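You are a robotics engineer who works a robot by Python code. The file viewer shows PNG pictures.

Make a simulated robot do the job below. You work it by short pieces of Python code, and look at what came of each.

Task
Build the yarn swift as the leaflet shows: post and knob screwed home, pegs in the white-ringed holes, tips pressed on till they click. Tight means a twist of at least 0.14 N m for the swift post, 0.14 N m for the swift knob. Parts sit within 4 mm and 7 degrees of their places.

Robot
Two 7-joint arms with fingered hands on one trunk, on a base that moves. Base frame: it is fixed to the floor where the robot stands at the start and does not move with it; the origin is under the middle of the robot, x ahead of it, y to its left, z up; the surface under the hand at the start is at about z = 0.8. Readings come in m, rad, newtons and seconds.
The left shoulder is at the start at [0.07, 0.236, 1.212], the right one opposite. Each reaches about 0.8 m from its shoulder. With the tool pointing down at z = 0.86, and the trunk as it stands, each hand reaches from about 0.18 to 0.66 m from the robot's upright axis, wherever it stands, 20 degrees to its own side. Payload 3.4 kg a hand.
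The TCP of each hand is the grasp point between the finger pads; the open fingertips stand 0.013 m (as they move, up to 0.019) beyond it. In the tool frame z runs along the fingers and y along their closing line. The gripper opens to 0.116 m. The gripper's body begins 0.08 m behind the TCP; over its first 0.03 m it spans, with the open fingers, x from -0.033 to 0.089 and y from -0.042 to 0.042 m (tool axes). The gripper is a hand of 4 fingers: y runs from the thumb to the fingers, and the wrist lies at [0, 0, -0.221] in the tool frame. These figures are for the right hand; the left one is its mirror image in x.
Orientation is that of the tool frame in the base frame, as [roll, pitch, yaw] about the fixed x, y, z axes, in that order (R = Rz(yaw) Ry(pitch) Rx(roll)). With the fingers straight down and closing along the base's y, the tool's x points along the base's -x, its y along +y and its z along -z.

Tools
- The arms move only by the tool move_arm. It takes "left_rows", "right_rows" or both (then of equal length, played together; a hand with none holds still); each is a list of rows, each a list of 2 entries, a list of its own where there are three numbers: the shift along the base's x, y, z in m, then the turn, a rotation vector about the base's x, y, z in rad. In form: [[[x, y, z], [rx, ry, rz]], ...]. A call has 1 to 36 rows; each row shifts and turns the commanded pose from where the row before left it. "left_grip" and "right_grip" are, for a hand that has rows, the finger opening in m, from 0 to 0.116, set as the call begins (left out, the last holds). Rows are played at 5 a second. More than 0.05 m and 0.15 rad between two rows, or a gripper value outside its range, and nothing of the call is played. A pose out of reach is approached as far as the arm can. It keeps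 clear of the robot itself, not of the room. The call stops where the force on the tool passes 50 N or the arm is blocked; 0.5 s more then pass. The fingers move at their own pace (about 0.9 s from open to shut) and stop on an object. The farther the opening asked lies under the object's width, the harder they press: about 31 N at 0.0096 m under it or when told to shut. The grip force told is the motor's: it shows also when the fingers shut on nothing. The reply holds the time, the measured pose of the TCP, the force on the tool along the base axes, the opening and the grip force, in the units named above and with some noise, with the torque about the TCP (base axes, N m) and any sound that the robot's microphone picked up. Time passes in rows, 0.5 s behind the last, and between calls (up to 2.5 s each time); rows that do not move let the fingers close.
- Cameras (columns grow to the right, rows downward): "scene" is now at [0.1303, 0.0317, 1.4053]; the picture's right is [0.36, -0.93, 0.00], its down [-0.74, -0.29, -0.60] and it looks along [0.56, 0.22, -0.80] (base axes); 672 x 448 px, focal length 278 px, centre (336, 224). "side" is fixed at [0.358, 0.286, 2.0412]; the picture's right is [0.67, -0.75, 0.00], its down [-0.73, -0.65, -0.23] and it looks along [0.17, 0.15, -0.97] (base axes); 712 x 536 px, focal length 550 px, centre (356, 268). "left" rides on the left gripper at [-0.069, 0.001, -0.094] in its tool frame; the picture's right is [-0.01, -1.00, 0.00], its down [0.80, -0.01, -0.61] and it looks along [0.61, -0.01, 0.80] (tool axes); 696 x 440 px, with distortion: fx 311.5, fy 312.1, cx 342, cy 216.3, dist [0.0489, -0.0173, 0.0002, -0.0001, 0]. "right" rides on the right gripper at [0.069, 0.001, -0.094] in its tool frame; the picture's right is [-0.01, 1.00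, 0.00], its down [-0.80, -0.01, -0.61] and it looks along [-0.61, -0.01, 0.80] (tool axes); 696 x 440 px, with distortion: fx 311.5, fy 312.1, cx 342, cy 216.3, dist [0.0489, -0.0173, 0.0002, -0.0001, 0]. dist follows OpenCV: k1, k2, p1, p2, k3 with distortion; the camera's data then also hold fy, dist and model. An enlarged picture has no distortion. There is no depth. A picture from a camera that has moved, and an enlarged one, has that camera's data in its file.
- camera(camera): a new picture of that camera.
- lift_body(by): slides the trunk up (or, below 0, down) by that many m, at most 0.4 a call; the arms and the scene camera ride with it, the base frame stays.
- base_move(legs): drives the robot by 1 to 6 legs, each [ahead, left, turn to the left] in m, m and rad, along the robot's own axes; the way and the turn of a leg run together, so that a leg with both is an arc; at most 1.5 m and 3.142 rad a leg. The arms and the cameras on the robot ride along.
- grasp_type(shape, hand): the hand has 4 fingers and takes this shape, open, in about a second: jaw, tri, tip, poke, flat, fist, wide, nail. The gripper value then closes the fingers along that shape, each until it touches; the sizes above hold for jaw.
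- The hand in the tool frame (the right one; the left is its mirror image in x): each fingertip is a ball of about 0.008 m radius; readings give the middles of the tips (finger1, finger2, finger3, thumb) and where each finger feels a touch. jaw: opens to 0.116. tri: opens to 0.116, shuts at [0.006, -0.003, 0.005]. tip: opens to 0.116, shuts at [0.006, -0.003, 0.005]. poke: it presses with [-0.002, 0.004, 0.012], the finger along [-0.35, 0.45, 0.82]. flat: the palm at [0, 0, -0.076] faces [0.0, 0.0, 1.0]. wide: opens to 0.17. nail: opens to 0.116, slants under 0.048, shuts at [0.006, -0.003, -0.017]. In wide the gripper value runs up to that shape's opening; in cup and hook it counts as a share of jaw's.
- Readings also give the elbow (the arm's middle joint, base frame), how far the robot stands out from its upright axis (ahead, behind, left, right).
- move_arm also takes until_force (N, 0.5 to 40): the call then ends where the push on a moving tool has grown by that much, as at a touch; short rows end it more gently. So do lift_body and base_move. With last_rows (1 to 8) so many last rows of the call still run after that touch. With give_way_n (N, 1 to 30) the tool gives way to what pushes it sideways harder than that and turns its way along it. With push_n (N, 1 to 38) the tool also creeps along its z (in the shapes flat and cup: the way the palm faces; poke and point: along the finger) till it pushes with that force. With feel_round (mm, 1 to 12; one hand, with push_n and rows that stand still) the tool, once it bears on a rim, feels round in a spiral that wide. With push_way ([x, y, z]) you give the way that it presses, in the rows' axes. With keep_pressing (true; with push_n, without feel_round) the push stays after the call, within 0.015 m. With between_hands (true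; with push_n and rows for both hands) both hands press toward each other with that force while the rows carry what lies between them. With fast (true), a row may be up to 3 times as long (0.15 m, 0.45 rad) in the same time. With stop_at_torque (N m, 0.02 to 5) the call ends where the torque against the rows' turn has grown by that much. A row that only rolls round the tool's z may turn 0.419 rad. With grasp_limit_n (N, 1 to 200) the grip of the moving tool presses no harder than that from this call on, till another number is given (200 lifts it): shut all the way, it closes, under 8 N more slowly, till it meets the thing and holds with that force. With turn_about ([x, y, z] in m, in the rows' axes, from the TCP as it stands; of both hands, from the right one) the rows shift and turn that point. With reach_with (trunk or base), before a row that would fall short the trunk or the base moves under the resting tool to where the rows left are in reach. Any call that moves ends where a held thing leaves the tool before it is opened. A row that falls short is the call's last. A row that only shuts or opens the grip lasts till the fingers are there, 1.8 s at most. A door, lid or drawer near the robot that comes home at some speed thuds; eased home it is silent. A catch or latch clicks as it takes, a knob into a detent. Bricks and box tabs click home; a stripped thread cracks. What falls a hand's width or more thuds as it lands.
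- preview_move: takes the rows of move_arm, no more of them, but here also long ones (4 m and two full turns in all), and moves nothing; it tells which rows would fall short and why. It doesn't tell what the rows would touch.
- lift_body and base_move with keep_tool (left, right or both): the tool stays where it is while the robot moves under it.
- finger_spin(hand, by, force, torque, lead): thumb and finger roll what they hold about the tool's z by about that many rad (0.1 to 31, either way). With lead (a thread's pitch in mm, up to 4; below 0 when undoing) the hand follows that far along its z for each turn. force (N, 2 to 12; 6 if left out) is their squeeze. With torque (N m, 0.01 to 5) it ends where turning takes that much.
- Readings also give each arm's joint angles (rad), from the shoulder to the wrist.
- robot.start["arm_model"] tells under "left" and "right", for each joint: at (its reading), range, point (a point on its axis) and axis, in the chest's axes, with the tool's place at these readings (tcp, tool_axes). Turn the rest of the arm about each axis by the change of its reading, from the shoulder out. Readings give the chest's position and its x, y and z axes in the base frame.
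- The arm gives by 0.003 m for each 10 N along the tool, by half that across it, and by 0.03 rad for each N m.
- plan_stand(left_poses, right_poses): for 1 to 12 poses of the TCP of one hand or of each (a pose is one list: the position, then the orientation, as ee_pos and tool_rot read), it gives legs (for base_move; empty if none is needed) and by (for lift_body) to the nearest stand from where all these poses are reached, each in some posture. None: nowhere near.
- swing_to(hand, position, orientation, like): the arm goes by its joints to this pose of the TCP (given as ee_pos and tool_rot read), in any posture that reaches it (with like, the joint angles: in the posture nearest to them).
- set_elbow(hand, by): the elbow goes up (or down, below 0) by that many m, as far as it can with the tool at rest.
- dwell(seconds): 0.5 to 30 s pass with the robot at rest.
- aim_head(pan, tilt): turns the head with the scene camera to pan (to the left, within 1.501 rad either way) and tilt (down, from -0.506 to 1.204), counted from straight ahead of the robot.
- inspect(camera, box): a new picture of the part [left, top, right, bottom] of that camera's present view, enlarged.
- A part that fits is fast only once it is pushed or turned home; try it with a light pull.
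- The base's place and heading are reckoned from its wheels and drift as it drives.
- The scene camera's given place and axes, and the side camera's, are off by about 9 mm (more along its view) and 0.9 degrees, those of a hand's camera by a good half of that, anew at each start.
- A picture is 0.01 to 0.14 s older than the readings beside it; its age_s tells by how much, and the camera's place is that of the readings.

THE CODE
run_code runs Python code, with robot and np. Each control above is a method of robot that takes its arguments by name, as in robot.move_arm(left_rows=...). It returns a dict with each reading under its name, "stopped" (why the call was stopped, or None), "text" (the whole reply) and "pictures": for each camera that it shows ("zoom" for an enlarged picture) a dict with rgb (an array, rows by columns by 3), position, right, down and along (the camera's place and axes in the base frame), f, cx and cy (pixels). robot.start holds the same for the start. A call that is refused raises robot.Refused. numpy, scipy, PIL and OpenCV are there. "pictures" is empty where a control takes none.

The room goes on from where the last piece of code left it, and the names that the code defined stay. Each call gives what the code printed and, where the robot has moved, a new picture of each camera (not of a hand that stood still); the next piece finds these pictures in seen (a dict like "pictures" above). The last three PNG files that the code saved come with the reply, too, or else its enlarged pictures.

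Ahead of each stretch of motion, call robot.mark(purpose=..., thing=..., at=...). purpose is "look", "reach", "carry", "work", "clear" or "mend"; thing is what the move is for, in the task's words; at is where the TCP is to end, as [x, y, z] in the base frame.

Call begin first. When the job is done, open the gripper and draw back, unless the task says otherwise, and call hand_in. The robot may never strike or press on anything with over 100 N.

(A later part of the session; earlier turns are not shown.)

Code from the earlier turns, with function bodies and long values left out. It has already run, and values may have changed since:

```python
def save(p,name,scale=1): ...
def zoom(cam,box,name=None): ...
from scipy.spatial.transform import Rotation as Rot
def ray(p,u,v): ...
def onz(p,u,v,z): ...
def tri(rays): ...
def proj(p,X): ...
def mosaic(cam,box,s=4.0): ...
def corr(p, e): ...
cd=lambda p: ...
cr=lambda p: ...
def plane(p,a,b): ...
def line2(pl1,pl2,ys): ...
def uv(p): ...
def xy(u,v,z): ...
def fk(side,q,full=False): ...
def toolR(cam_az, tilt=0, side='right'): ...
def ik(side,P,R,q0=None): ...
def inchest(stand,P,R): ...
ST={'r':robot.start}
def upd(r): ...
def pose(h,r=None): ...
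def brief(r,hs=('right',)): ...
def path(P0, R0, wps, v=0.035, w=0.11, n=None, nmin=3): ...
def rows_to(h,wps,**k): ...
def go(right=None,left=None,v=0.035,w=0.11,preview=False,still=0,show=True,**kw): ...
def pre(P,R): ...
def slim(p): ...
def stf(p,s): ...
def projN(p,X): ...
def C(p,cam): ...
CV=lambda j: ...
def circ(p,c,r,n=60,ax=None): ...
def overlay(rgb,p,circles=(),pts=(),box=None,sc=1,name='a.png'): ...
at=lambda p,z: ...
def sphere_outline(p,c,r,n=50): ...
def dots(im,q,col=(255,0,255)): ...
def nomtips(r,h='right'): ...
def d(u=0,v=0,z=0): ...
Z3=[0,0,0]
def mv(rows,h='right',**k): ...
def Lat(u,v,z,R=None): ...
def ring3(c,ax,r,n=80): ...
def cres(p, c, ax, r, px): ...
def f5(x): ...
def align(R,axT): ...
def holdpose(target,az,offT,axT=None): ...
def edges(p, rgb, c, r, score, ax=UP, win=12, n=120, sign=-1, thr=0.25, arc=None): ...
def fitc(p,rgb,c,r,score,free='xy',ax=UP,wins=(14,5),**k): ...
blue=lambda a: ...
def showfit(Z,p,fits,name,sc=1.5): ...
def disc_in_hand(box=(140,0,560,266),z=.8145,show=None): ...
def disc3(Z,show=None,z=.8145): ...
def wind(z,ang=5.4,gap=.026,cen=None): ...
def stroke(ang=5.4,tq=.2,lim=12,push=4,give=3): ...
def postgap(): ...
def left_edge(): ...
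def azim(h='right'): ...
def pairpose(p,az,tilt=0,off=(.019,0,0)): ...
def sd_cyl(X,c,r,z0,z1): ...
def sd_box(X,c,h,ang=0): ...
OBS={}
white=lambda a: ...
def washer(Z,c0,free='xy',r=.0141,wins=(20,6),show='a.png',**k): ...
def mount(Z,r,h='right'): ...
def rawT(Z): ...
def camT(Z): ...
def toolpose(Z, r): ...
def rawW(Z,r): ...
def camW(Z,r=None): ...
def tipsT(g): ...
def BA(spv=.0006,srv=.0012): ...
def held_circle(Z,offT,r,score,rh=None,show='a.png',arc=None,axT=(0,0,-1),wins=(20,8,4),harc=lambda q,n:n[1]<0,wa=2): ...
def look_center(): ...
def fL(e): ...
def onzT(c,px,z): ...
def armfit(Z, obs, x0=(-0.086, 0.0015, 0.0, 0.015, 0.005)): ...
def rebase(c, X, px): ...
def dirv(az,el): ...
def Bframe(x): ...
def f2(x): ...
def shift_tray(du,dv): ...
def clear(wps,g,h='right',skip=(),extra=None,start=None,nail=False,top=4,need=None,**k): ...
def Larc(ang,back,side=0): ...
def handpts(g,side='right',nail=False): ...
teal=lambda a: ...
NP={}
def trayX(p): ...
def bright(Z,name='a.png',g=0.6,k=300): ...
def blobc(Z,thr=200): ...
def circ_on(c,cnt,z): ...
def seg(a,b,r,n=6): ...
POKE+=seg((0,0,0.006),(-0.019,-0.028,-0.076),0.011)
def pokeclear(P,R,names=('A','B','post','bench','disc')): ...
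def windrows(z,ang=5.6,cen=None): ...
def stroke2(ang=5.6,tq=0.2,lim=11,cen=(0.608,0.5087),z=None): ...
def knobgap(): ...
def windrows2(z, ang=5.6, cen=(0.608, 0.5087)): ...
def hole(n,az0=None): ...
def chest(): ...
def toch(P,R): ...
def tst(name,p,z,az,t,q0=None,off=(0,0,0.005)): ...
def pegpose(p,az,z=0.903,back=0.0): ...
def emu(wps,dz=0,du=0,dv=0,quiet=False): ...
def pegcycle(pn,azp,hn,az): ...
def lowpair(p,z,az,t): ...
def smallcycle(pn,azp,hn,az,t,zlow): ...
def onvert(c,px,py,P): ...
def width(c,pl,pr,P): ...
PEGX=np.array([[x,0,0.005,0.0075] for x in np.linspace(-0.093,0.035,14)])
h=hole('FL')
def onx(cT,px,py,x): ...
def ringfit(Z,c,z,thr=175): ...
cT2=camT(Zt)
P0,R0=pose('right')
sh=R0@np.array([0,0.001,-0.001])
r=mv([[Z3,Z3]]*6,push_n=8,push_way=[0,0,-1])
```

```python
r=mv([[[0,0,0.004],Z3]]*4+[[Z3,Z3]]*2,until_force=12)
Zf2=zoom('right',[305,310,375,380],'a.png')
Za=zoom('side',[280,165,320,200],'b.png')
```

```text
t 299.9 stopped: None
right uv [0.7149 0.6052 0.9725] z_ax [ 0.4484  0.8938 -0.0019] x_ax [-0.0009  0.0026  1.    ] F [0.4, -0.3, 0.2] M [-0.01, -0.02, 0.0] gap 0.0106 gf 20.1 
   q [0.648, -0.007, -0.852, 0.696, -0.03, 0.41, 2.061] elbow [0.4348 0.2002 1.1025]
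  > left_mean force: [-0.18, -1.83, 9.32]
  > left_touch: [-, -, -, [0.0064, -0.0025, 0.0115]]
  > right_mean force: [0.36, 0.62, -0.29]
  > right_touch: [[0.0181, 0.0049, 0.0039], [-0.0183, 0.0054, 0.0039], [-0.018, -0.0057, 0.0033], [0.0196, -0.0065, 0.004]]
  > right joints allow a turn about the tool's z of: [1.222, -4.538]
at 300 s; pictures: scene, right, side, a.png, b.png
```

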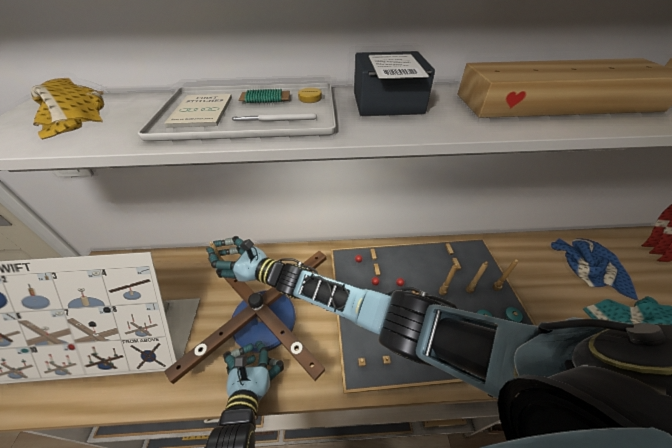

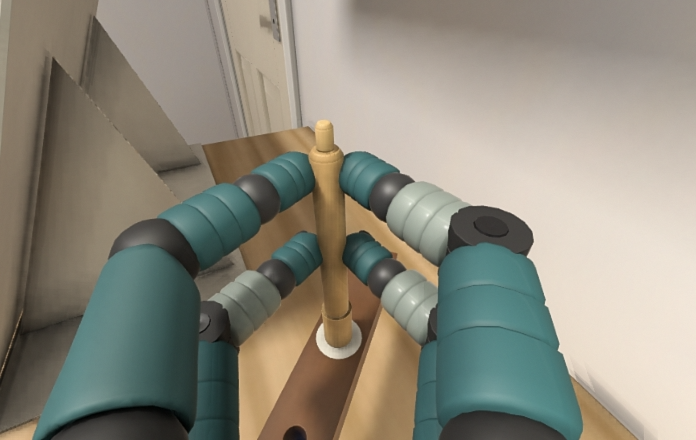

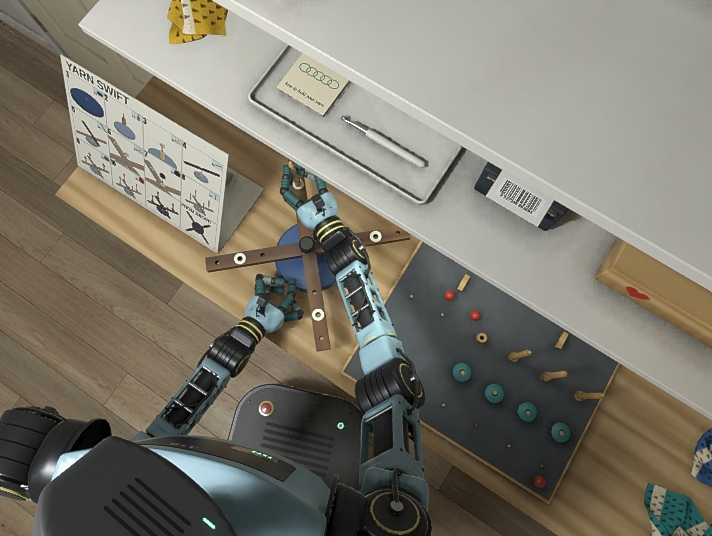

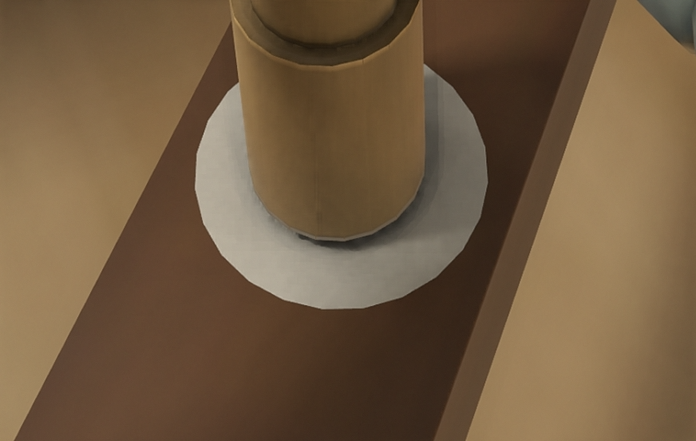

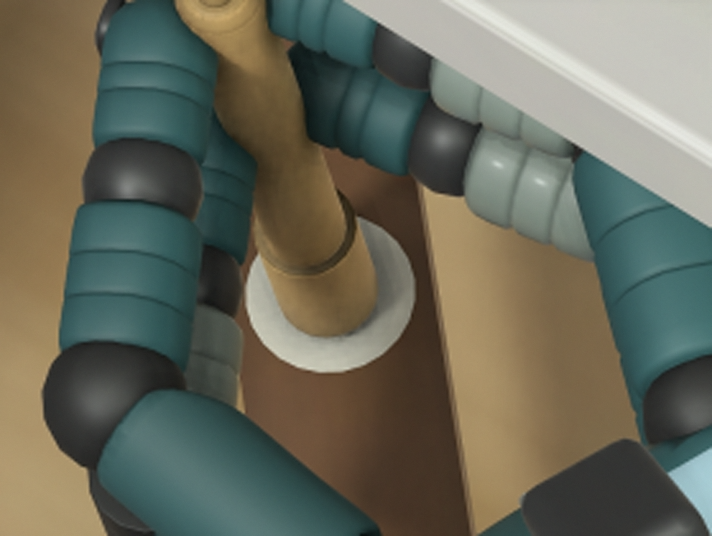

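```python
r=mv([[[0,0,-0.003],Z3]])
robot.mark(purpose='clear',thing='first peg',at=pegpose(h,63,0.99,0.035)[0].tolist())
r=mv([[Z3,Z3]],right_grip=0.036)
Zt=zoom('right',[230,80,440,390],'a.png')
OBS['pFL']=('c',tuple(h),0.0075,0.88,1.01)
P0,R0=pose('right'); p2=NP['P2']
wps=[(P0+R0@np.array([0.012,0,-0.03]),R0),pegpose((0.665,0.42),45,1.0),pegpose((0.62,0.17),18,0.94),pegpose(p2,5,0.905,0.045),pegpose(p2,5,0.904)]
clear(wps,0.036)
pv=robot.preview_move(right_rows=path(P0,R0,wps))['text'].split('\n')[0]; print(pv)
```

```text
t 300.5 stopped: None
right uv [0.7151 0.6069 0.9706] z_ax [ 0.4466  0.8947 -0.0016] x_ax [-0.0024  0.0029  1.    ] F [-0.7, -0.6, 0.6] M [0.0, 0.02, 0.0] gap 0.0106 gf 19.8 
   q [0.654, -0.016, -0.85, 0.67, -0.03, 0.428, 2.059] elbow [0.4359 0.2043 1.1044]
  > left_touch: [-, -, -, [0.006, -0.0019, 0.0119]]
  > right_touch: [[0.0181, 0.0045, 0.0041], [-0.0193, 0.0045, 0.0045], [-0.0183, -0.0059, 0.0042], [0.019, -0.0068, 0.0044]]
  > right joints allow a turn about the tool's z of: [1.222, -4.712]
t 301.7 stopped: None
right uv [0.7147 0.6069 0.9702] z_ax [ 0.4493  0.8934 -0.0014] x_ax [-0.0016  0.0023  1.    ] F [0.8, 0.4, 0.4] M [-0.03, 0.02, 0.01] gap 0.0361 gf 0.0 
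   q [0.653, -0.017, -0.848, 0.67, -0.03, 0.428, 2.058] elbow [0.4359 0.2043 1.1044]
  > left_mean force: [-0.44, -1.27, 9.94]
  > left_touch: [-, -, -, [0.0057, -0.0025, 0.0108]]
  > right_mean force: [0.05, -0.19, 0.15]
  > right joints allow a turn about the tool's z of: [1.222, -4.712]
22 rows; [('pFL', 9, 'tip', 1), ('P2', 10, 'tip', 22), ('pinG2', 17, 'box', 22), ('knob', 19, 'body', 1)]
every row is in reach
at 302 s; pictures: scene, right, side, a.png
```

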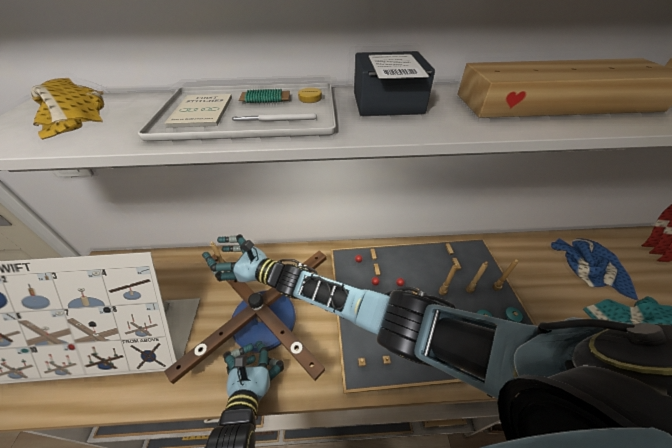

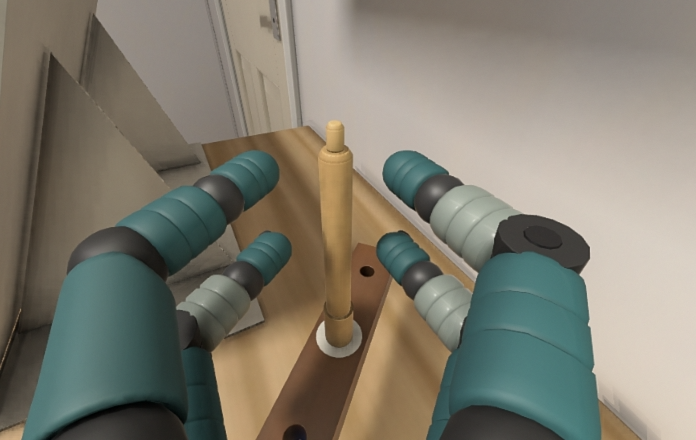

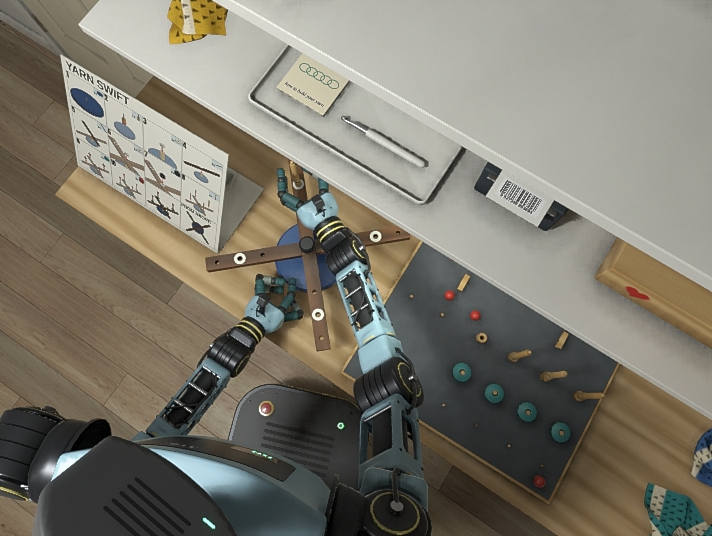

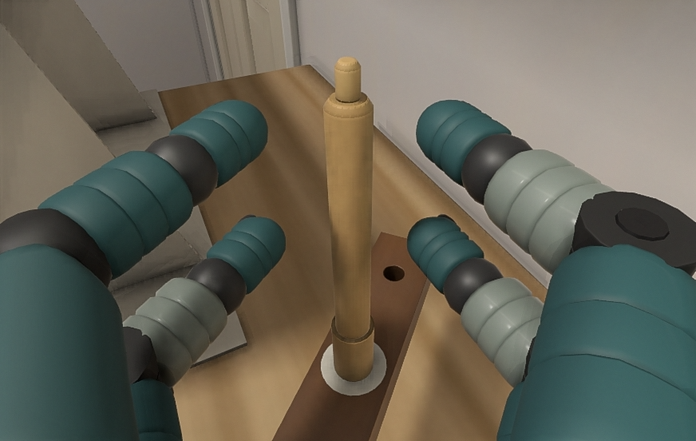

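```python
robot.mark(purpose='reach',thing='second peg',at=wps[-1][0].tolist())
r=go(right=wps)
def pegcheck(box):
    Zt=zoom('right',[230,80,440,390],'a.png'); Za=zoom('side',box,'b.png'); return Zt,Za
Zt,Za=pegcheck([495,325,555,375])
```

```text
t 307.7 stopped: None
right uv [0.6531 0.0044 0.9046] z_ax [0.9959 0.0907 0.0007] x_ax [-0.0008  0.0002  1.    ] F [-0.5, -0.2, 0.1] M [0.02, 0.0, -0.02] gap 0.0361 gf 0.0 
   q [-0.576, 0.201, 0.367, 1.531, 0.094, 0.527, 1.847] elbow [0.1825 0.015  1.0699]
  > left_touch: [-, -, -, [0.0074, -0.0022, 0.0135]]
  > right joints allow a turn about the tool's z of: [1.745, -3.491]
at 308 s; pictures: scene, right, side, a.png, b.png
```

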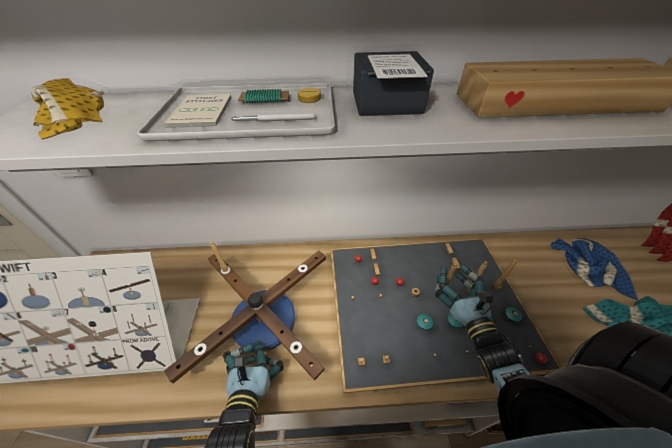

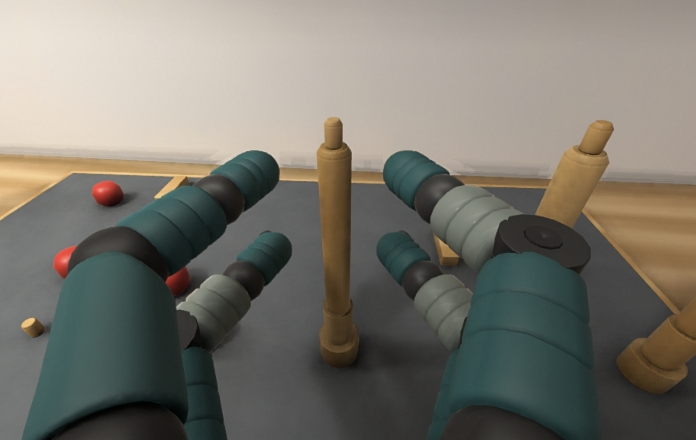

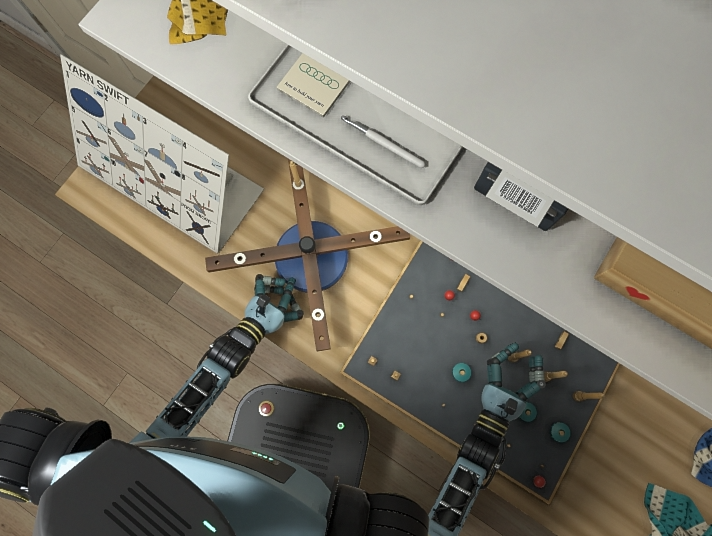

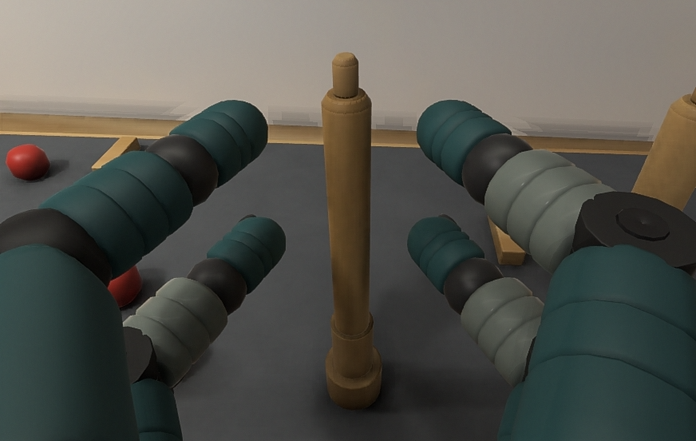

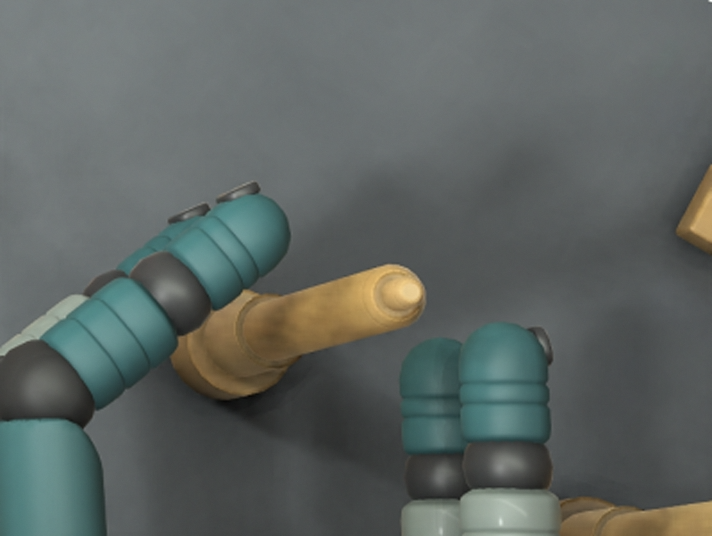

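```python
def grabpeg(dy,dz):
    P0,R0=pose('right'); sh=R0@np.array([0,dy,dz])
    r=mv([[sh.tolist(),Z3],[Z3,Z3],[Z3,Z3],[Z3,Z3]],right_grip=0,grasp_limit_n=20)
    assert r['right_finger_force']>12 and 0.006<r['right_finger_gap']<0.014
    return r
r=grabpeg(0.0016,0.0003)
OBS.pop('P2'); ZG=pose('right')[0][2]
P0,R0=pose('right'); h=hole('FR')
wps=[(at(P0,0.935),R0),pegpose((0.67,0.15),12,0.985),pegpose((0.70,0.31),22,1.006),pegpose(h,27,0.996)]
clear(wps[1:],0.01,extra=PEGX,start=wps[0])
clear([pegpose(h,27,0.965)],0.036,start=wps[-1])
pv=robot.preview_move(right_rows=path(P0,R0,wps+[pegpose(h,27,0.965)]))['text'].split('\n')[0]; print(pv); assert 'every row' in pv
robot.mark(purpose='carry',thing='second peg',at=pegpose(h,27,0.97)[0].tolist())
r=go(right=wps)
Zf=zoom('right',[300,300,380,390],'a.png')
Za=zoom('side',[355,215,395,255],'b.png')
```

```text
t 309.2 stopped: None
right uv [0.6539 0.0018 0.9029] z_ax [0.9957 0.0929 0.0008] x_ax [-0.0008  0.0001  1.    ] F [0.3, 0.3, 0.6] M [-0.01, 0.02, 0.0] gap 0.0078 gf 14.0 
   q [-0.574, 0.204, 0.367, 1.527, 0.094, 0.527, 1.848] elbow [0.1832 0.0139 1.0709]
  > left_mean force: [0.38, 0.51, 8.05]
  > left_touch: [-, -, -, [0.0056, -0.0006, 0.0123]]
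  > right_mean force: [-0.17, 0.04, 0.04]
  > right_touch: [[0.0188, 0.0065, 0.004], [-0.0174, 0.0066, 0.0041], [-0.0187, -0.0056, 0.0051], [0.0192, -0.0049, 0.0039]]
  > right joints allow a turn about the tool's z of: [1.745, -3.665]
14 rows; [('A', 7, 'held', 14), ('cupP2', 13, 'held', 1), ('P3', 24, 'knuckle', 1), ('tray', 29, 'held', 1)]
3 rows; [('A', 46, 'knuckle', 3), ('B', 60, 'housing', 3), ('knob', 66, 'knuckle', 3), ('Lhand', 75, 'body', 3)]
every row is in reach
t 313.8 stopped: None
right uv [0.705  0.3977 0.9969] z_ax [0.8915 0.4529 0.0056] x_ax [-0.0067  0.001   1.    ] F [-0.5, 0.0, 0.0] M [-0.04, 0.03, 0.0] gap 0.0079 gf 20.2 
   q [-0.166, -0.157, -0.138, 1.663, -0.07, 0.056, 1.461] elbow [0.2424 0.1533 1.0398]
  > left_touch: [-, -, -, [0.0063, -0.0021, 0.0117]]
  > right_touch: [[0.0191, 0.0066, 0.0031], [-0.0192, 0.0067, 0.0025], [-0.019, -0.0049, 0.0022], [0.0188, -0.0046, 0.0017]]
  > right joints allow a turn about the tool's z of: [2.793, -0.349]
at 314 s; pictures: scene, right, side, a.png, b.png
```

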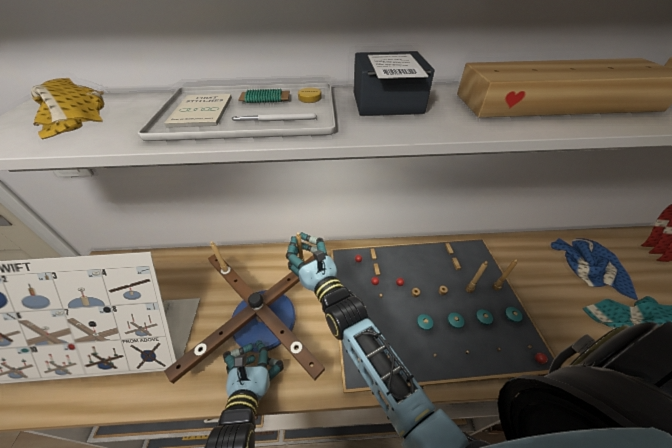

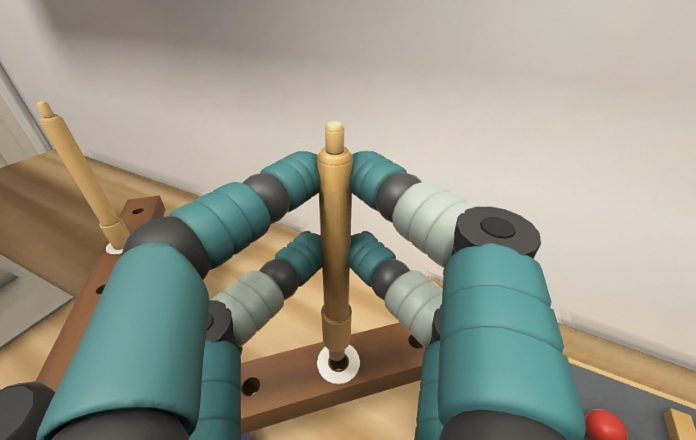

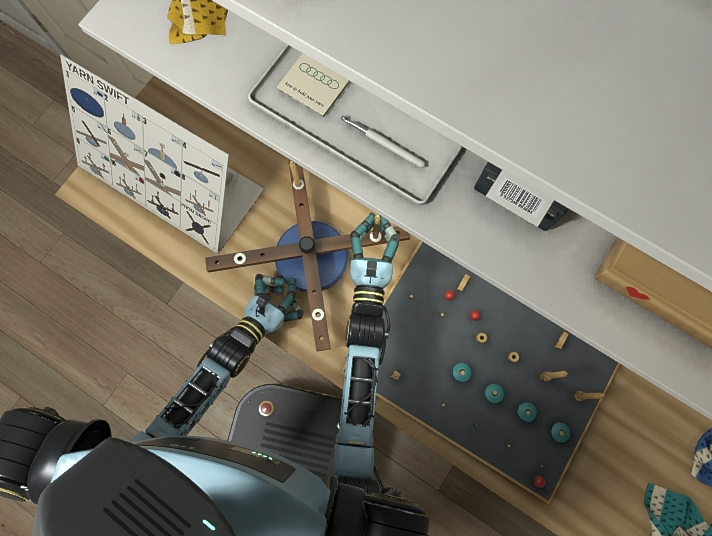

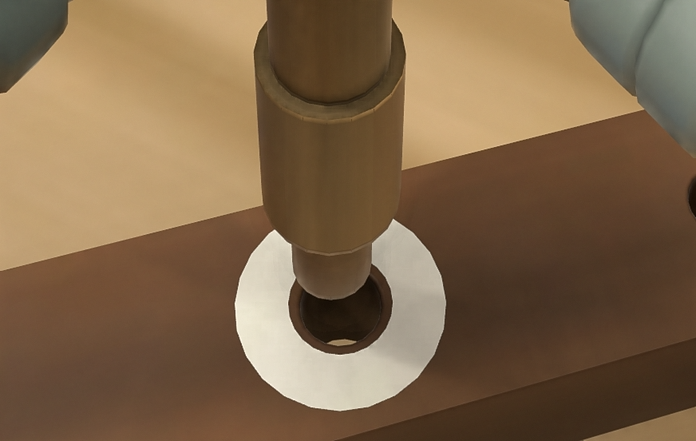

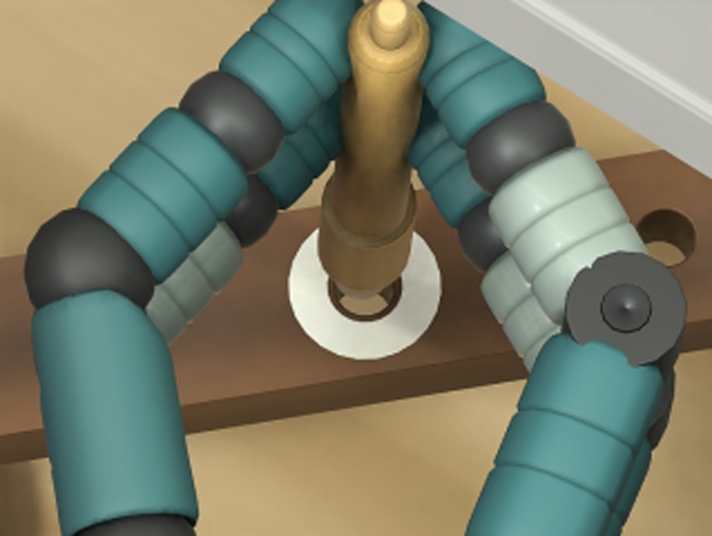

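```python
def pegoff(Zf,collar_near,tenon_near,ZG,thr=175):
    c=camW(Zf); cT=camT(Zf); P0,R0=pose('right')
    H1,r1=ringfit(Zf,c,0.886,thr); H2,r2=ringfit(Zf,c,0.892,thr); f=(0.0125-r1)/(r2-r1); H=H1+f*(H2-H1)
    xb=-(ZG-0.8227)
    A=onx(cT,*collar_near,xb)+np.array([0,0,0.0075]); B=onx(cT,*tenon_near,xb-0.0135)+np.array([0,0,0.0045])
    HT=R0.T@(H-P0)
    print('hole',np.round(uv(H),4),'in tool',np.round(HT,4),'collar',np.round(A,4),'tenon',np.round(B,4))
    return HT,A,B
HT,A,B=pegoff(Zf,(332,254),(332,299),0.904)
```

```text
hole [0.7096 0.3992 0.8893] in tool [-0.1076  0.0003  0.0042] collar [-0.0813  0.0002  0.0031] tenon [-0.0948 -0.0001  0.0024]
at 314 s; pictures: none, as the robot has not moved
```

```python
def insertpeg(HT,A,name):
    P0,R0=pose('right'); lat=R0@np.array([0,HT[1]-A[1],HT[2]-A[2]]); lat[2]=0
    dn=-(HT[0]-A[0])+0.0015
    robot.mark(purpose='work',thing=name,at=(P0+lat+np.array([0,0,-dn])).tolist())
    rows=[[(lat*0.6+np.array([0,0,-0.003])).tolist(),Z3],[(lat*0.4+np.array([0,0,-0.003])).tolist(),Z3]]
    n=int(np.ceil((dn-0.006)/0.0045)); rows+=[[[0,0,-(dn-0.006)/n],Z3]]*n
    r=mv(rows,until_force=4)
    Z=zoom('right',[300,300,380,390],'a.png'); return r,Z
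r,Zf2=insertpeg(HT,A,'second peg')
```

```text
t 315.8 stopped: None
right uv [0.7068 0.3974 0.9687] z_ax [0.8911 0.4538 0.0058] x_ax [-0.0068  0.0005  1.    ] F [-0.5, 0.8, 0.8] M [-0.01, 0.01, 0.0] gap 0.0079 gf 20.4 
   q [-0.143, -0.164, -0.113, 1.548, -0.171, 0.15, 1.56] elbow [0.2465 0.1574 1.0411]
  > left_touch: [-, -, -, [0.0059, -0.0021, 0.0132]]
  > right_touch: [[0.0186, 0.0072, 0.0031], [-0.019, 0.0061, 0.0017], [-0.0192, -0.006, 0.0022], [0.0193, -0.0034, 0.0017]]
  > right joints allow a turn about the tool's z of: [2.618, 0.0]
at 316 s; pictures: scene, right, side, a.png
```

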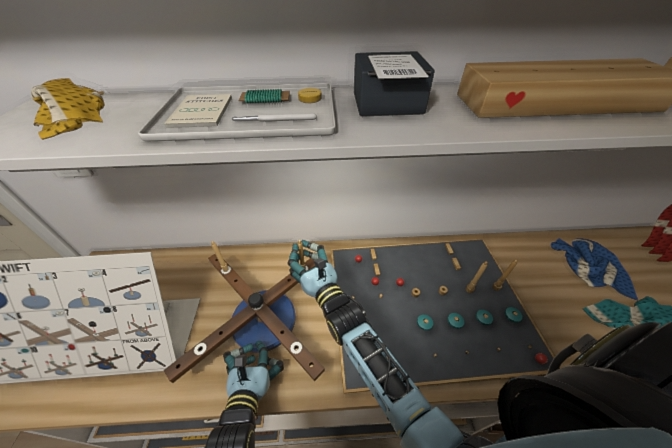

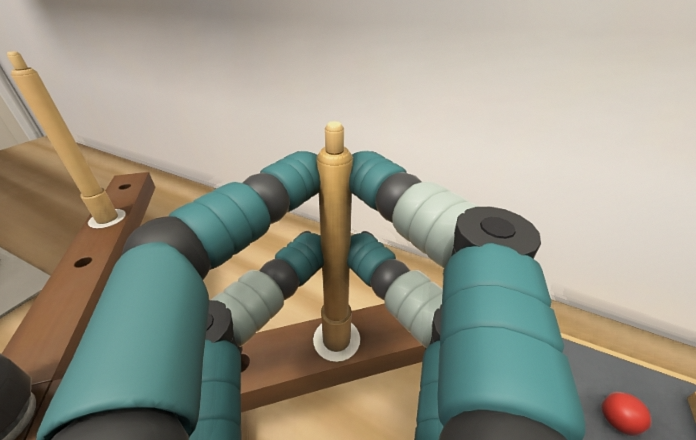

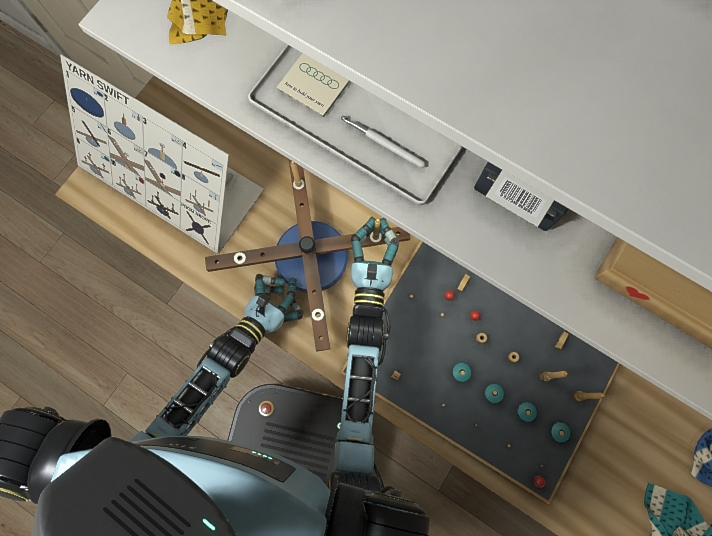

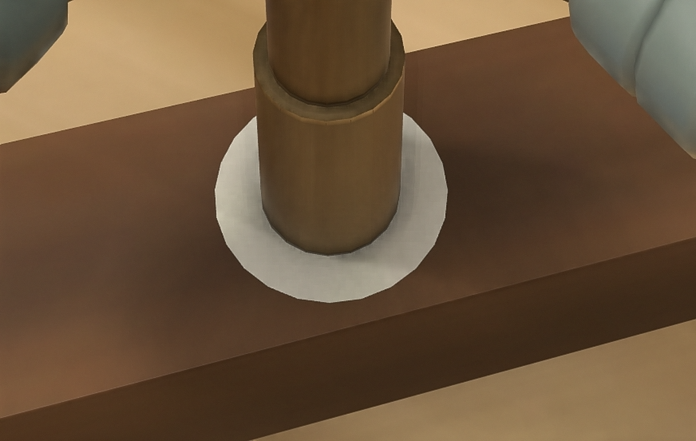

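```python
robot.mark(purpose='clear',thing='second peg',at=pegpose(h,27,0.98,0.035)[0].tolist())
r=mv([[Z3,Z3]],right_grip=0.036)
OBS['pFR']=('c',(0.7096,0.3992),0.0075,0.88,1.01)
P0,R0=pose('right'); p3=NP['P3']+np.array([0.0003,-0.002,0])
wps=[(P0+R0@np.array([0.005,0,-0.035]),R0),pegpose((0.635,0.22),16,0.95),pegpose((0.612,0.03),4,0.915),pegpose(p3,0,0.905,0.04),pegpose(p3,0,0.904)]
clear(wps,0.036)
pv=robot.preview_move(right_rows=path(P0,R0,wps))['text'].split('\n')[0]; print(pv); assert 'every row' in pv
robot.mark(purpose='reach',thing='third peg',at=wps[-1][0].tolist())
r=go(right=wps)
Zt,Za=pegcheck([530,345,590,395])
```

```text
t 317.0 stopped: None
right uv [0.7068 0.3974 0.9687] z_ax [0.8925 0.4511 0.0031] x_ax [-0.0038  0.0005  1.    ] F [0.0, 0.2, -0.7] M [-0.02, 0.01, 0.02] gap 0.0372 gf 0.1 
   q [-0.143, -0.164, -0.113, 1.55, -0.171, 0.15, 1.559] elbow [0.2465 0.1574 1.0411]
  > left_mean force: [0.34, -0.66, 10.11]
  > left_touch: [-, -, -, [0.0061, -0.0019, 0.0123]]
  > right_mean force: [0.04, -0.01, -0.05]
  > right joints allow a turn about the tool's z of: [2.618, 0.0]
18 rows; [('P3', 8, 'tip', 18), ('pFR', 10, 'tip', 1), ('pinG3', 17, 'box', 18), ('G3', 20, 'box', 18)]
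every row is in reach
t 322.6 stopped: None
right uv [ 0.6517 -0.0786  0.9039] z_ax [ 1.      0.0028 -0.0001] x_ax [0.0001 0.0008 1.    ] F [0.5, 0.4, 0.3] M [-0.02, 0.02, -0.03] gap 0.0372 gf 0.1 
   q [-0.571, 0.276, 0.469, 1.407, 0.113, 0.572, 1.939] elbow [ 0.1943 -0.0047  1.0809]
  > left_touch: [-, -, -, [0.0051, -0.0018, 0.0126]]
  > right joints allow a turn about the tool's z of: [1.571, -5.585]
at 323 s; pictures: scene, right, side, a.png, b.png
```

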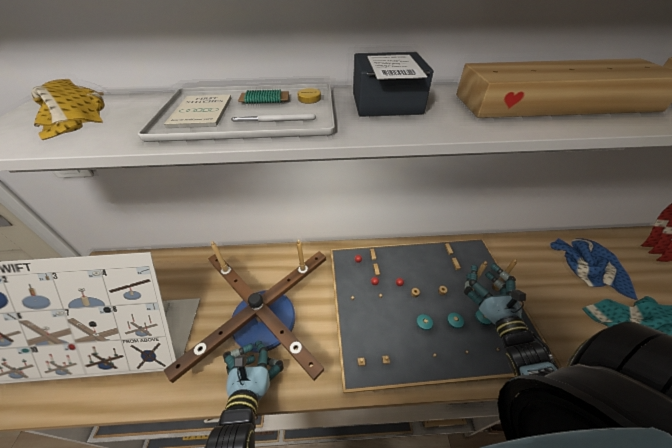

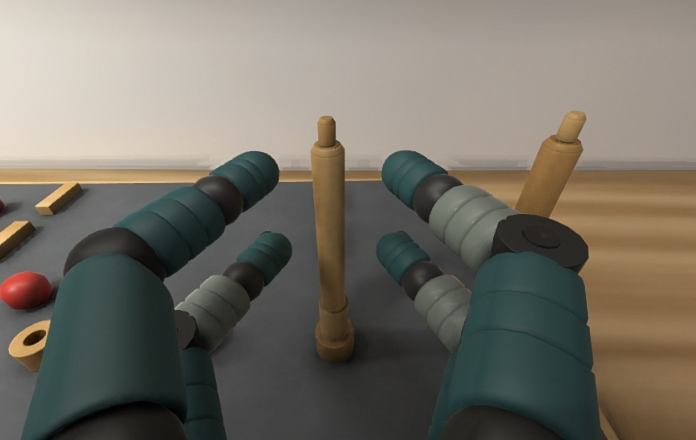

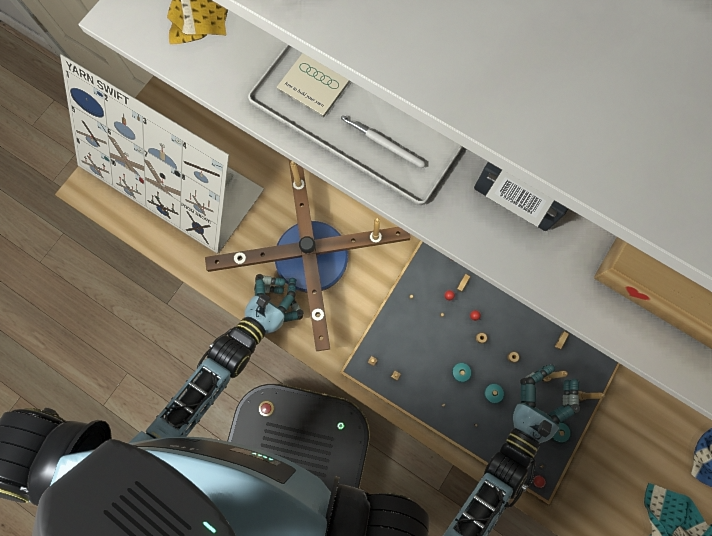

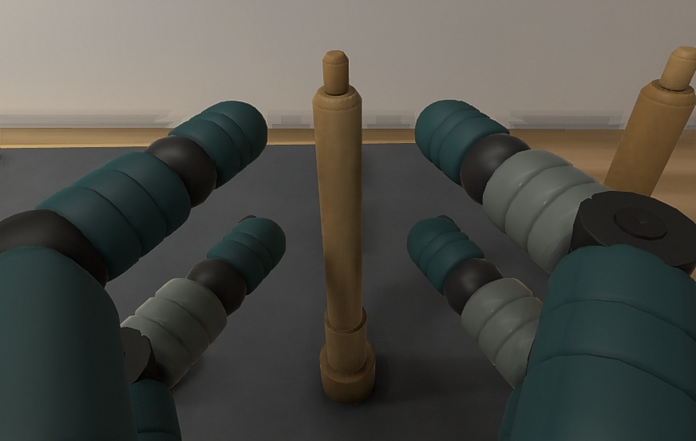

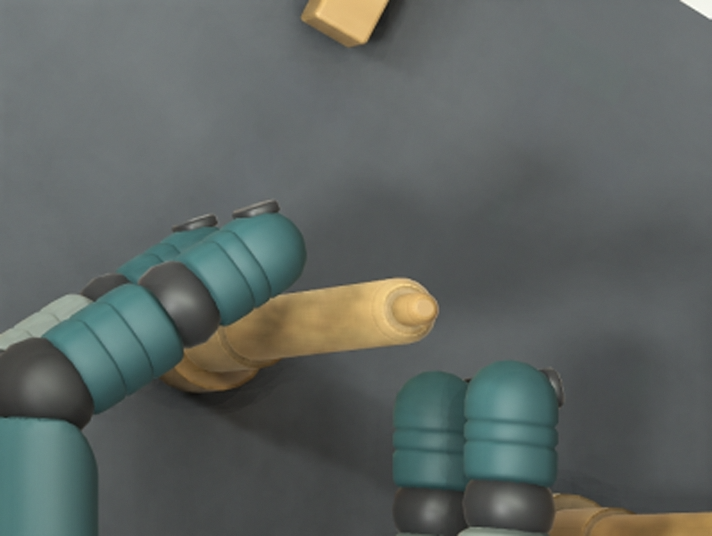

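```python
def leftspheres():
    P,R=pose('left'); A_,nm=handpts(0.01,'left')
    S=[(P+R@p,r_) for p,r_ in POKE]+[(P+R@a[:3],a[3]) for a,n in zip(A_,nm) if n in('body','box','cam','wrist','housing')]
    W=P+R@np.array([0,0,-0.221]); E=np.array(ST['r']['left_elbow'])
    S+=[(W*(1-t)+E*t,0.045) for t in np.linspace(0,1,8)]
    return np.array([np.r_[p,r_] for p,r_ in S])
def fullclear(wps,g,extra=None,start=None,skip=(),need=0.005,top=5,**k):
    P,R=pose('right') if start is None else start
    rows=path(P,R,wps,**k); A_,nm=handpts(g)
    if extra is not None: A_=np.r_[A_,extra]; nm=nm+['held']*len(extra)
    LS=leftspheres(); best={}; q=np.array(ST['r']['right_joint angles']); c_,Ax=chest(); dmin=9;dmax=0
    sh=c_+Ax@np.array([0.067,-0.238,0])
    for i,(dp,dw) in enumerate(rows):
        for f in (0.5,1.0):
            Pi=P+f*np.array(dp); Ri=Rot.from_rotvec(f*np.array(dw)).as_matrix()@R
            X=Pi+A_[:,:3]@Ri.T; rad=A_[:,3]; names=list(nm)
            W=Pi+Ri@np.array([0,0,-0.221]); dd_=np.linalg.norm(W-sh); dmin=min(dmin,dd_); dmax=max(dmax,dd_)
            # forearm: elbow hanging low and out, the worst case for things below
            u_=(W-sh)/dd_; hh=np.sqrt(max(0.295**2-(dd_/2)**2,0)); dn=np.array([0,0,-1.])+0.45*np.cross(u_,[0,0,1.]); dn-=u_*(dn@u_); dn/=np.linalg.norm(dn)
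            E=(W+sh)/2+hh*dn; F=np.array([W*(1-t)+E*t for t in np.linspace(0.15,1,9)])
            X=np.r_[X,F]; rad=np.r_[rad,np.linspace(0.04,0.055,9)]; names+=['forearm']*9
            U=np.array([uv(x) for x in X])
            for n,o in OBS.items():
                if n in skip or n in('Lhand','Lcam'): continue
                dd=(sd_cyl(U,*o[1:]) if o[0]=='c' else sd_box(U,*o[1:]))-rad; j=dd.argmin()
                if n not in best or dd[j]<best[n][0]: best[n]=(dd[j],names[j],i+1)
            D=np.linalg.norm(X[:,None]-LS[None,:,:3],axis=2)-rad[:,None]-LS[None,:,3]; j=np.unravel_index(D.argmin(),D.shape)
            if 'LEFT' not in best or D[j]<best['LEFT'][0]: best['LEFT']=(D[j],names[j[0]],i+1)
        P,R=Pi,Ri
    L=sorted(best.items(),key=lambda kv:kv[1][0])
    print(len(rows),'rows; reach %.3f-%.3f'%(dmin,dmax),[(n,round(float(b[0])*1000),b[1],b[2]) for n,b in L[:top]])
    if need is not None and L[0][1][0]<need: raise RuntimeError('path not clear: '+L[0][0])
def reachok(wps,**k):
    pv=robot.preview_move(right_rows=path(*pose('right'),wps,**k))['text'].split('\n')[0]; print(pv[:200]); return 'every row' in pv
OBS.pop('P3'); P0,R0=pose('right'); h=hole('NL')
for az in (95,105,115):
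    wps=[(at(P0,0.935),R0),pegpose((0.645,0.10),18,0.985),pegpose((0.575,0.36),62,1.02),pegpose((0.54,0.53),az-12,1.022),pegpose(h,az,0.999)]
    fullclear(wps[1:],0.01,PEGX,start=wps[0],need=None)
    fullclear([pegpose(h,az,0.966),pegpose(h,az,0.985,0.035)],0.036,start=wps[-1],need=None)
    reachok(wps+[pegpose(h,az,0.966)])
```

```text
23 rows; reach 0.346-0.493 [('LEFT', 8, 'body', 23), ('A', 10, 'held', 23), ('cupP3', 13, 'held', 1), ('tray', 29, 'held', 1), ('B', 32, 'held', 17)]
5 rows; reach 0.485-0.512 [('LEFT', -11, 'body', 3), ('B', 23, 'box', 3), ('knob', 38, 'body', 3), ('A', 47, 'box', 2), ('pin', 54, 'body', 3)]
every row is in reach
23 rows; reach 0.346-0.518 [('A', 10, 'held', 23), ('cupP3', 13, 'held', 1), ('LEFT', 20, 'body', 23), ('tray', 29, 'held', 1), ('B', 32, 'held', 17)]
5 rows; reach 0.514-0.536 [('LEFT', 4, 'finger', 5), ('B', 17, 'box', 3), ('knob', 21, 'body', 3), ('A', 33, 'box', 2), ('pin', 38, 'body', 3)]
every row is in reach
25 rows; reach 0.345-0.547 [('A', 10, 'held', 25), ('cupP3', 13, 'held', 1), ('knob', 27, 'box', 25), ('LEFT', 28, 'knuckle', 23), ('tray', 29, 'held', 1)]
5 rows; reach 0.548-0.565 [('LEFT', 9, 'knuckle', 5), ('knob', 14, 'box', 3), ('B', 15, 'box', 3), ('A', 22, 'box', 2), ('pin', 27, 'box', 3)]
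every row is in reach
at 323 s; pictures: scene, side
```

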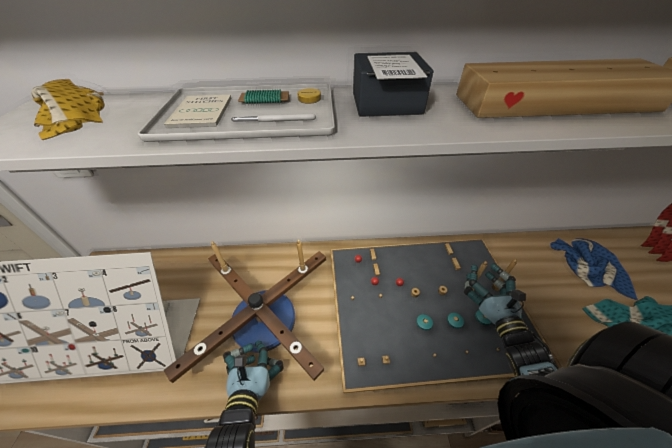

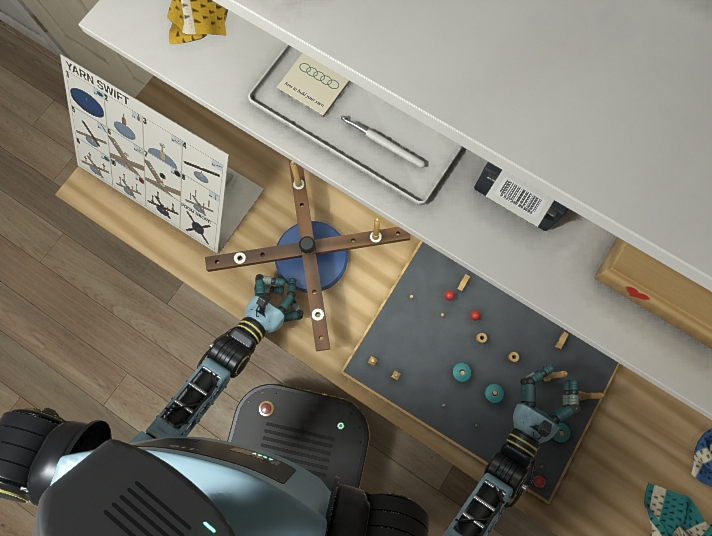

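```python
RLp=toolR(-5,100,'left'); PLp=xy(0.38,0.55,0.995)
PL0,RL0=pose('left')
wl=[(PL0+xy(-0.03,0,0.012),RL0),(xy(0.42,0.525,0.91),toolR(-2,82,'left')),(PLp,RLp)]
lr=path(PL0,RL0,wl); print(len(lr))
print(robot.preview_move(left_rows=lr)['text'][:300])
P,R=PL0,RL0
for dp,dw in lr:
    P=P+dp; R=Rot.from_rotvec(dw).as_matrix()@R; print(pokeclear(P,R),end=' ')
_ls=leftspheres
def leftspheres(PR=None):
    P,R=(LPOSE if LPOSE is not None else pose('left')); A_,nm=handpts(0.01,'left')
    S=[(P+R@p,r_) for p,r_ in POKE]+[(P+R@a[:3],a[3]) for a,n in zip(A_,nm) if n in('body','box','cam','wrist','housing')]
    return np.array([np.r_[p,r_] for p,r_ in S])
LPOSE=(PLp,RLp)
az=85
wps=[(at(P0,0.935),R0),pegpose((0.64,0.10),18,0.98),pegpose((0.56,0.37),58,1.012),pegpose((0.52,0.53),78,1.012),pegpose(h,az,0.997)]
fullclear(wps[1:],0.01,PEGX,start=wps[0],need=None)
fullclear([pegpose(h,az,0.966),pegpose(h,az,0.98,0.035)],0.036,start=wps[-1],need=None)
```

```text
9
every row is in reach
left fingertips at the last pose, as now bent (base frame): [[0.267, 0.614, 1.004], [0.275, 0.615, 0.966], [0.275, 0.589, 0.966], [0.298, 0.603, 0.99]]
{'A': 26, 'B': 33, 'post': 57, 'bench': 19, 'disc': 24} {'A': 43, 'B': 42, 'post': 80, 'bench': 29, 'disc': 49} {'A': 63, 'B': 63, 'post': 108, 'bench': 44, 'disc': 80} {'A': 82, 'B': 86, 'post': 135, 'bench': 64, 'disc': 111} {'A': 95, 'B': 106, 'post': 161, 'bench': 85, 'disc': 139} {'A': 103, 'B': 125, 'post': 184, 'bench': 110, 'disc': 165} {'A': 114, 'B': 146, 'post': 209, 'bench': 136, 'disc': 190} {'A': 123, 'B': 162, 'post': 227, 'bench': 156, 'disc': 209} {'A': 127, 'B': 167, 'post': 233, 'bench': 163, 'disc': 215} 23 rows; reach 0.343-0.475 [('A', 8, 'held', 23), ('cupP3', 13, 'held', 1), ('B', 23, 'held', 17), ('tray', 29, 'held', 1), ('cupP2',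 31, 'held', 3)]
4 rows; reach 0.465-0.496 [('B', 30, 'box', 3), ('LEFT', 38, 'knuckle', 4), ('A', 47, 'knuckle', 2), ('knob', 49, 'knuckle', 4), ('pin', 65, 'knuckle', 4)]
at 323 s; pictures: scene, side
```

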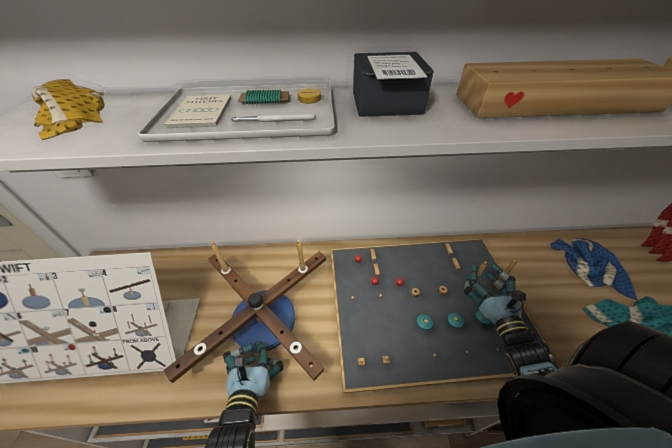

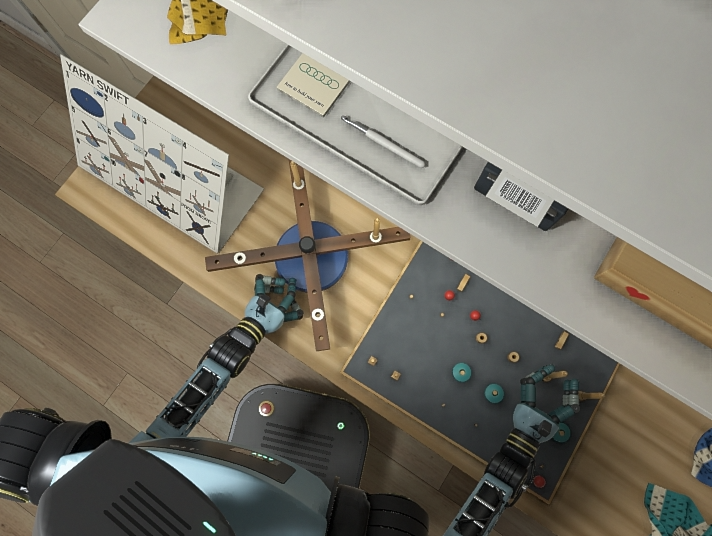

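```python
P0,R0=pose('right')
r=mv([[(R0@np.array([0,-0.0006,0.0026])).tolist(),Z3]])
r=grabpeg(0,0)
P0,R0=pose('right'); ZG=P0[2]
wps=[(at(P0,0.935),R0),pegpose((0.64,0.10),18,0.98),pegpose((0.56,0.37),58,1.014),pegpose((0.52,0.53),78,1.014),pegpose(h,85,0.999)]
rr=path(P0,R0,wps)
PL0,RL0=pose('left')
lr=[[[0,0,0.008],Z3]]+path(at(PL0,PL0[2]+0.005),RL0,[(PL0+xy(-0.03,0,0.016),RL0)]+wl[1:],n=11)
lr+=[[Z3,Z3]]*(len(rr)-len(lr))
pv=robot.preview_move(right_rows=rr,left_rows=lr)['text'].split('\n')[0]; print(pv); assert 'every row' in pv
robot.mark(purpose='carry',thing='third peg',at=pegpose(h,85,0.97)[0].tolist())
r=upd(robot.move_arm(right_rows=rr,left_rows=lr)); brief(r,('right','left'))
LPOSE=None
Zf=zoom('right',[300,300,380,390],'a.png')
Za=zoom('side',[220,238,260,278],'b.png')
```

```text
t 323.5 stopped: None
right uv [ 0.6561 -0.0773  0.9043] z_ax [ 1.      0.003  -0.0001] x_ax [0.0001 0.0002 1.    ] F [1.2, 0.4, -0.4] M [0.01, -0.01, -0.01] gap 0.0372 gf 0.1 
   q [-0.564, 0.279, 0.468, 1.405, 0.113, 0.567, 1.937] elbow [ 0.1951 -0.0062  1.0799]
  > left_touch: [-, -, -, [0.0066, -0.0023, 0.0132]]
  > right joints allow a turn about the tool's z of: [1.571, -5.585]
t 325.4 stopped: None
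right uv [ 0.6559 -0.0772  0.9043] z_ax [1.     0.0018 0.0008] x_ax [-0.0008  0.0047  1.    ] F [0.2, 0.2, 1.0] M [-0.03, -0.02, -0.02] gap 0.007 gf 19.5 
   q [-0.564, 0.279, 0.468, 1.403, 0.113, 0.569, 1.937] elbow [ 0.1951 -0.0062  1.0799]
  > left_mean force: [-0.6, 1.09, 9.73]
  > left_touch: [-, -, -, [0.0072, -0.0025, 0.0134]]
  > right_mean force: [0.05, 0.11, 0.17]
  > right_touch: [[0.0195, 0.0079, 0.0038], [-0.0187, 0.0079, 0.0038], [-0.0191, -0.0048, 0.0028], [0.0188, -0.0038, 0.0031]]
  > right joints allow a turn about the tool's z of: [1.571, -5.585]
every row is in reach
t 330.9 stopped: None
right uv [0.5068 0.6145 0.9982] z_ax [0.0897 0.996  0.0004] x_ax [ 0.0047 -0.0008  1.    ] F [-0.3, 0.8, 0.2] M [0.04, 0.02, -0.01] gap 0.0074 gf 20.0 
   q [0.45, 0.302, -1.161, 1.461, -0.059, 0.202, 2.164] elbow [0.4139 0.1088 1.0735]
left uv [0.3804 0.5517 0.9932] z_ax [ 0.9826 -0.0909  0.162 ] x_ax [ 0.1609 -0.0195 -0.9868] F [-0.2, 0.0, 1.6] M [-0.02, 0.02, 0.03] gap 0.0 gf 0.0 
   q [-0.885, 0.353, -0.225, 2.014, -0.04, 0.654, 1.651] elbow [-0.0911  0.5813  1.1254]
  > right_touch: [[0.0184, 0.0073, 0.0018], [-0.0187, 0.007, 0.0019], [-0.0189, -0.005, 0.0026], [0.018, -0.0044, 0.0027]]
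  > left joints allow a turn about the tool's z of: [2.443, -2.094]
  > right joints allow a turn about the tool's z of: [1.745, -5.934]
at 331 s; pictures: scene, right, left, side, a.png, b.png
```

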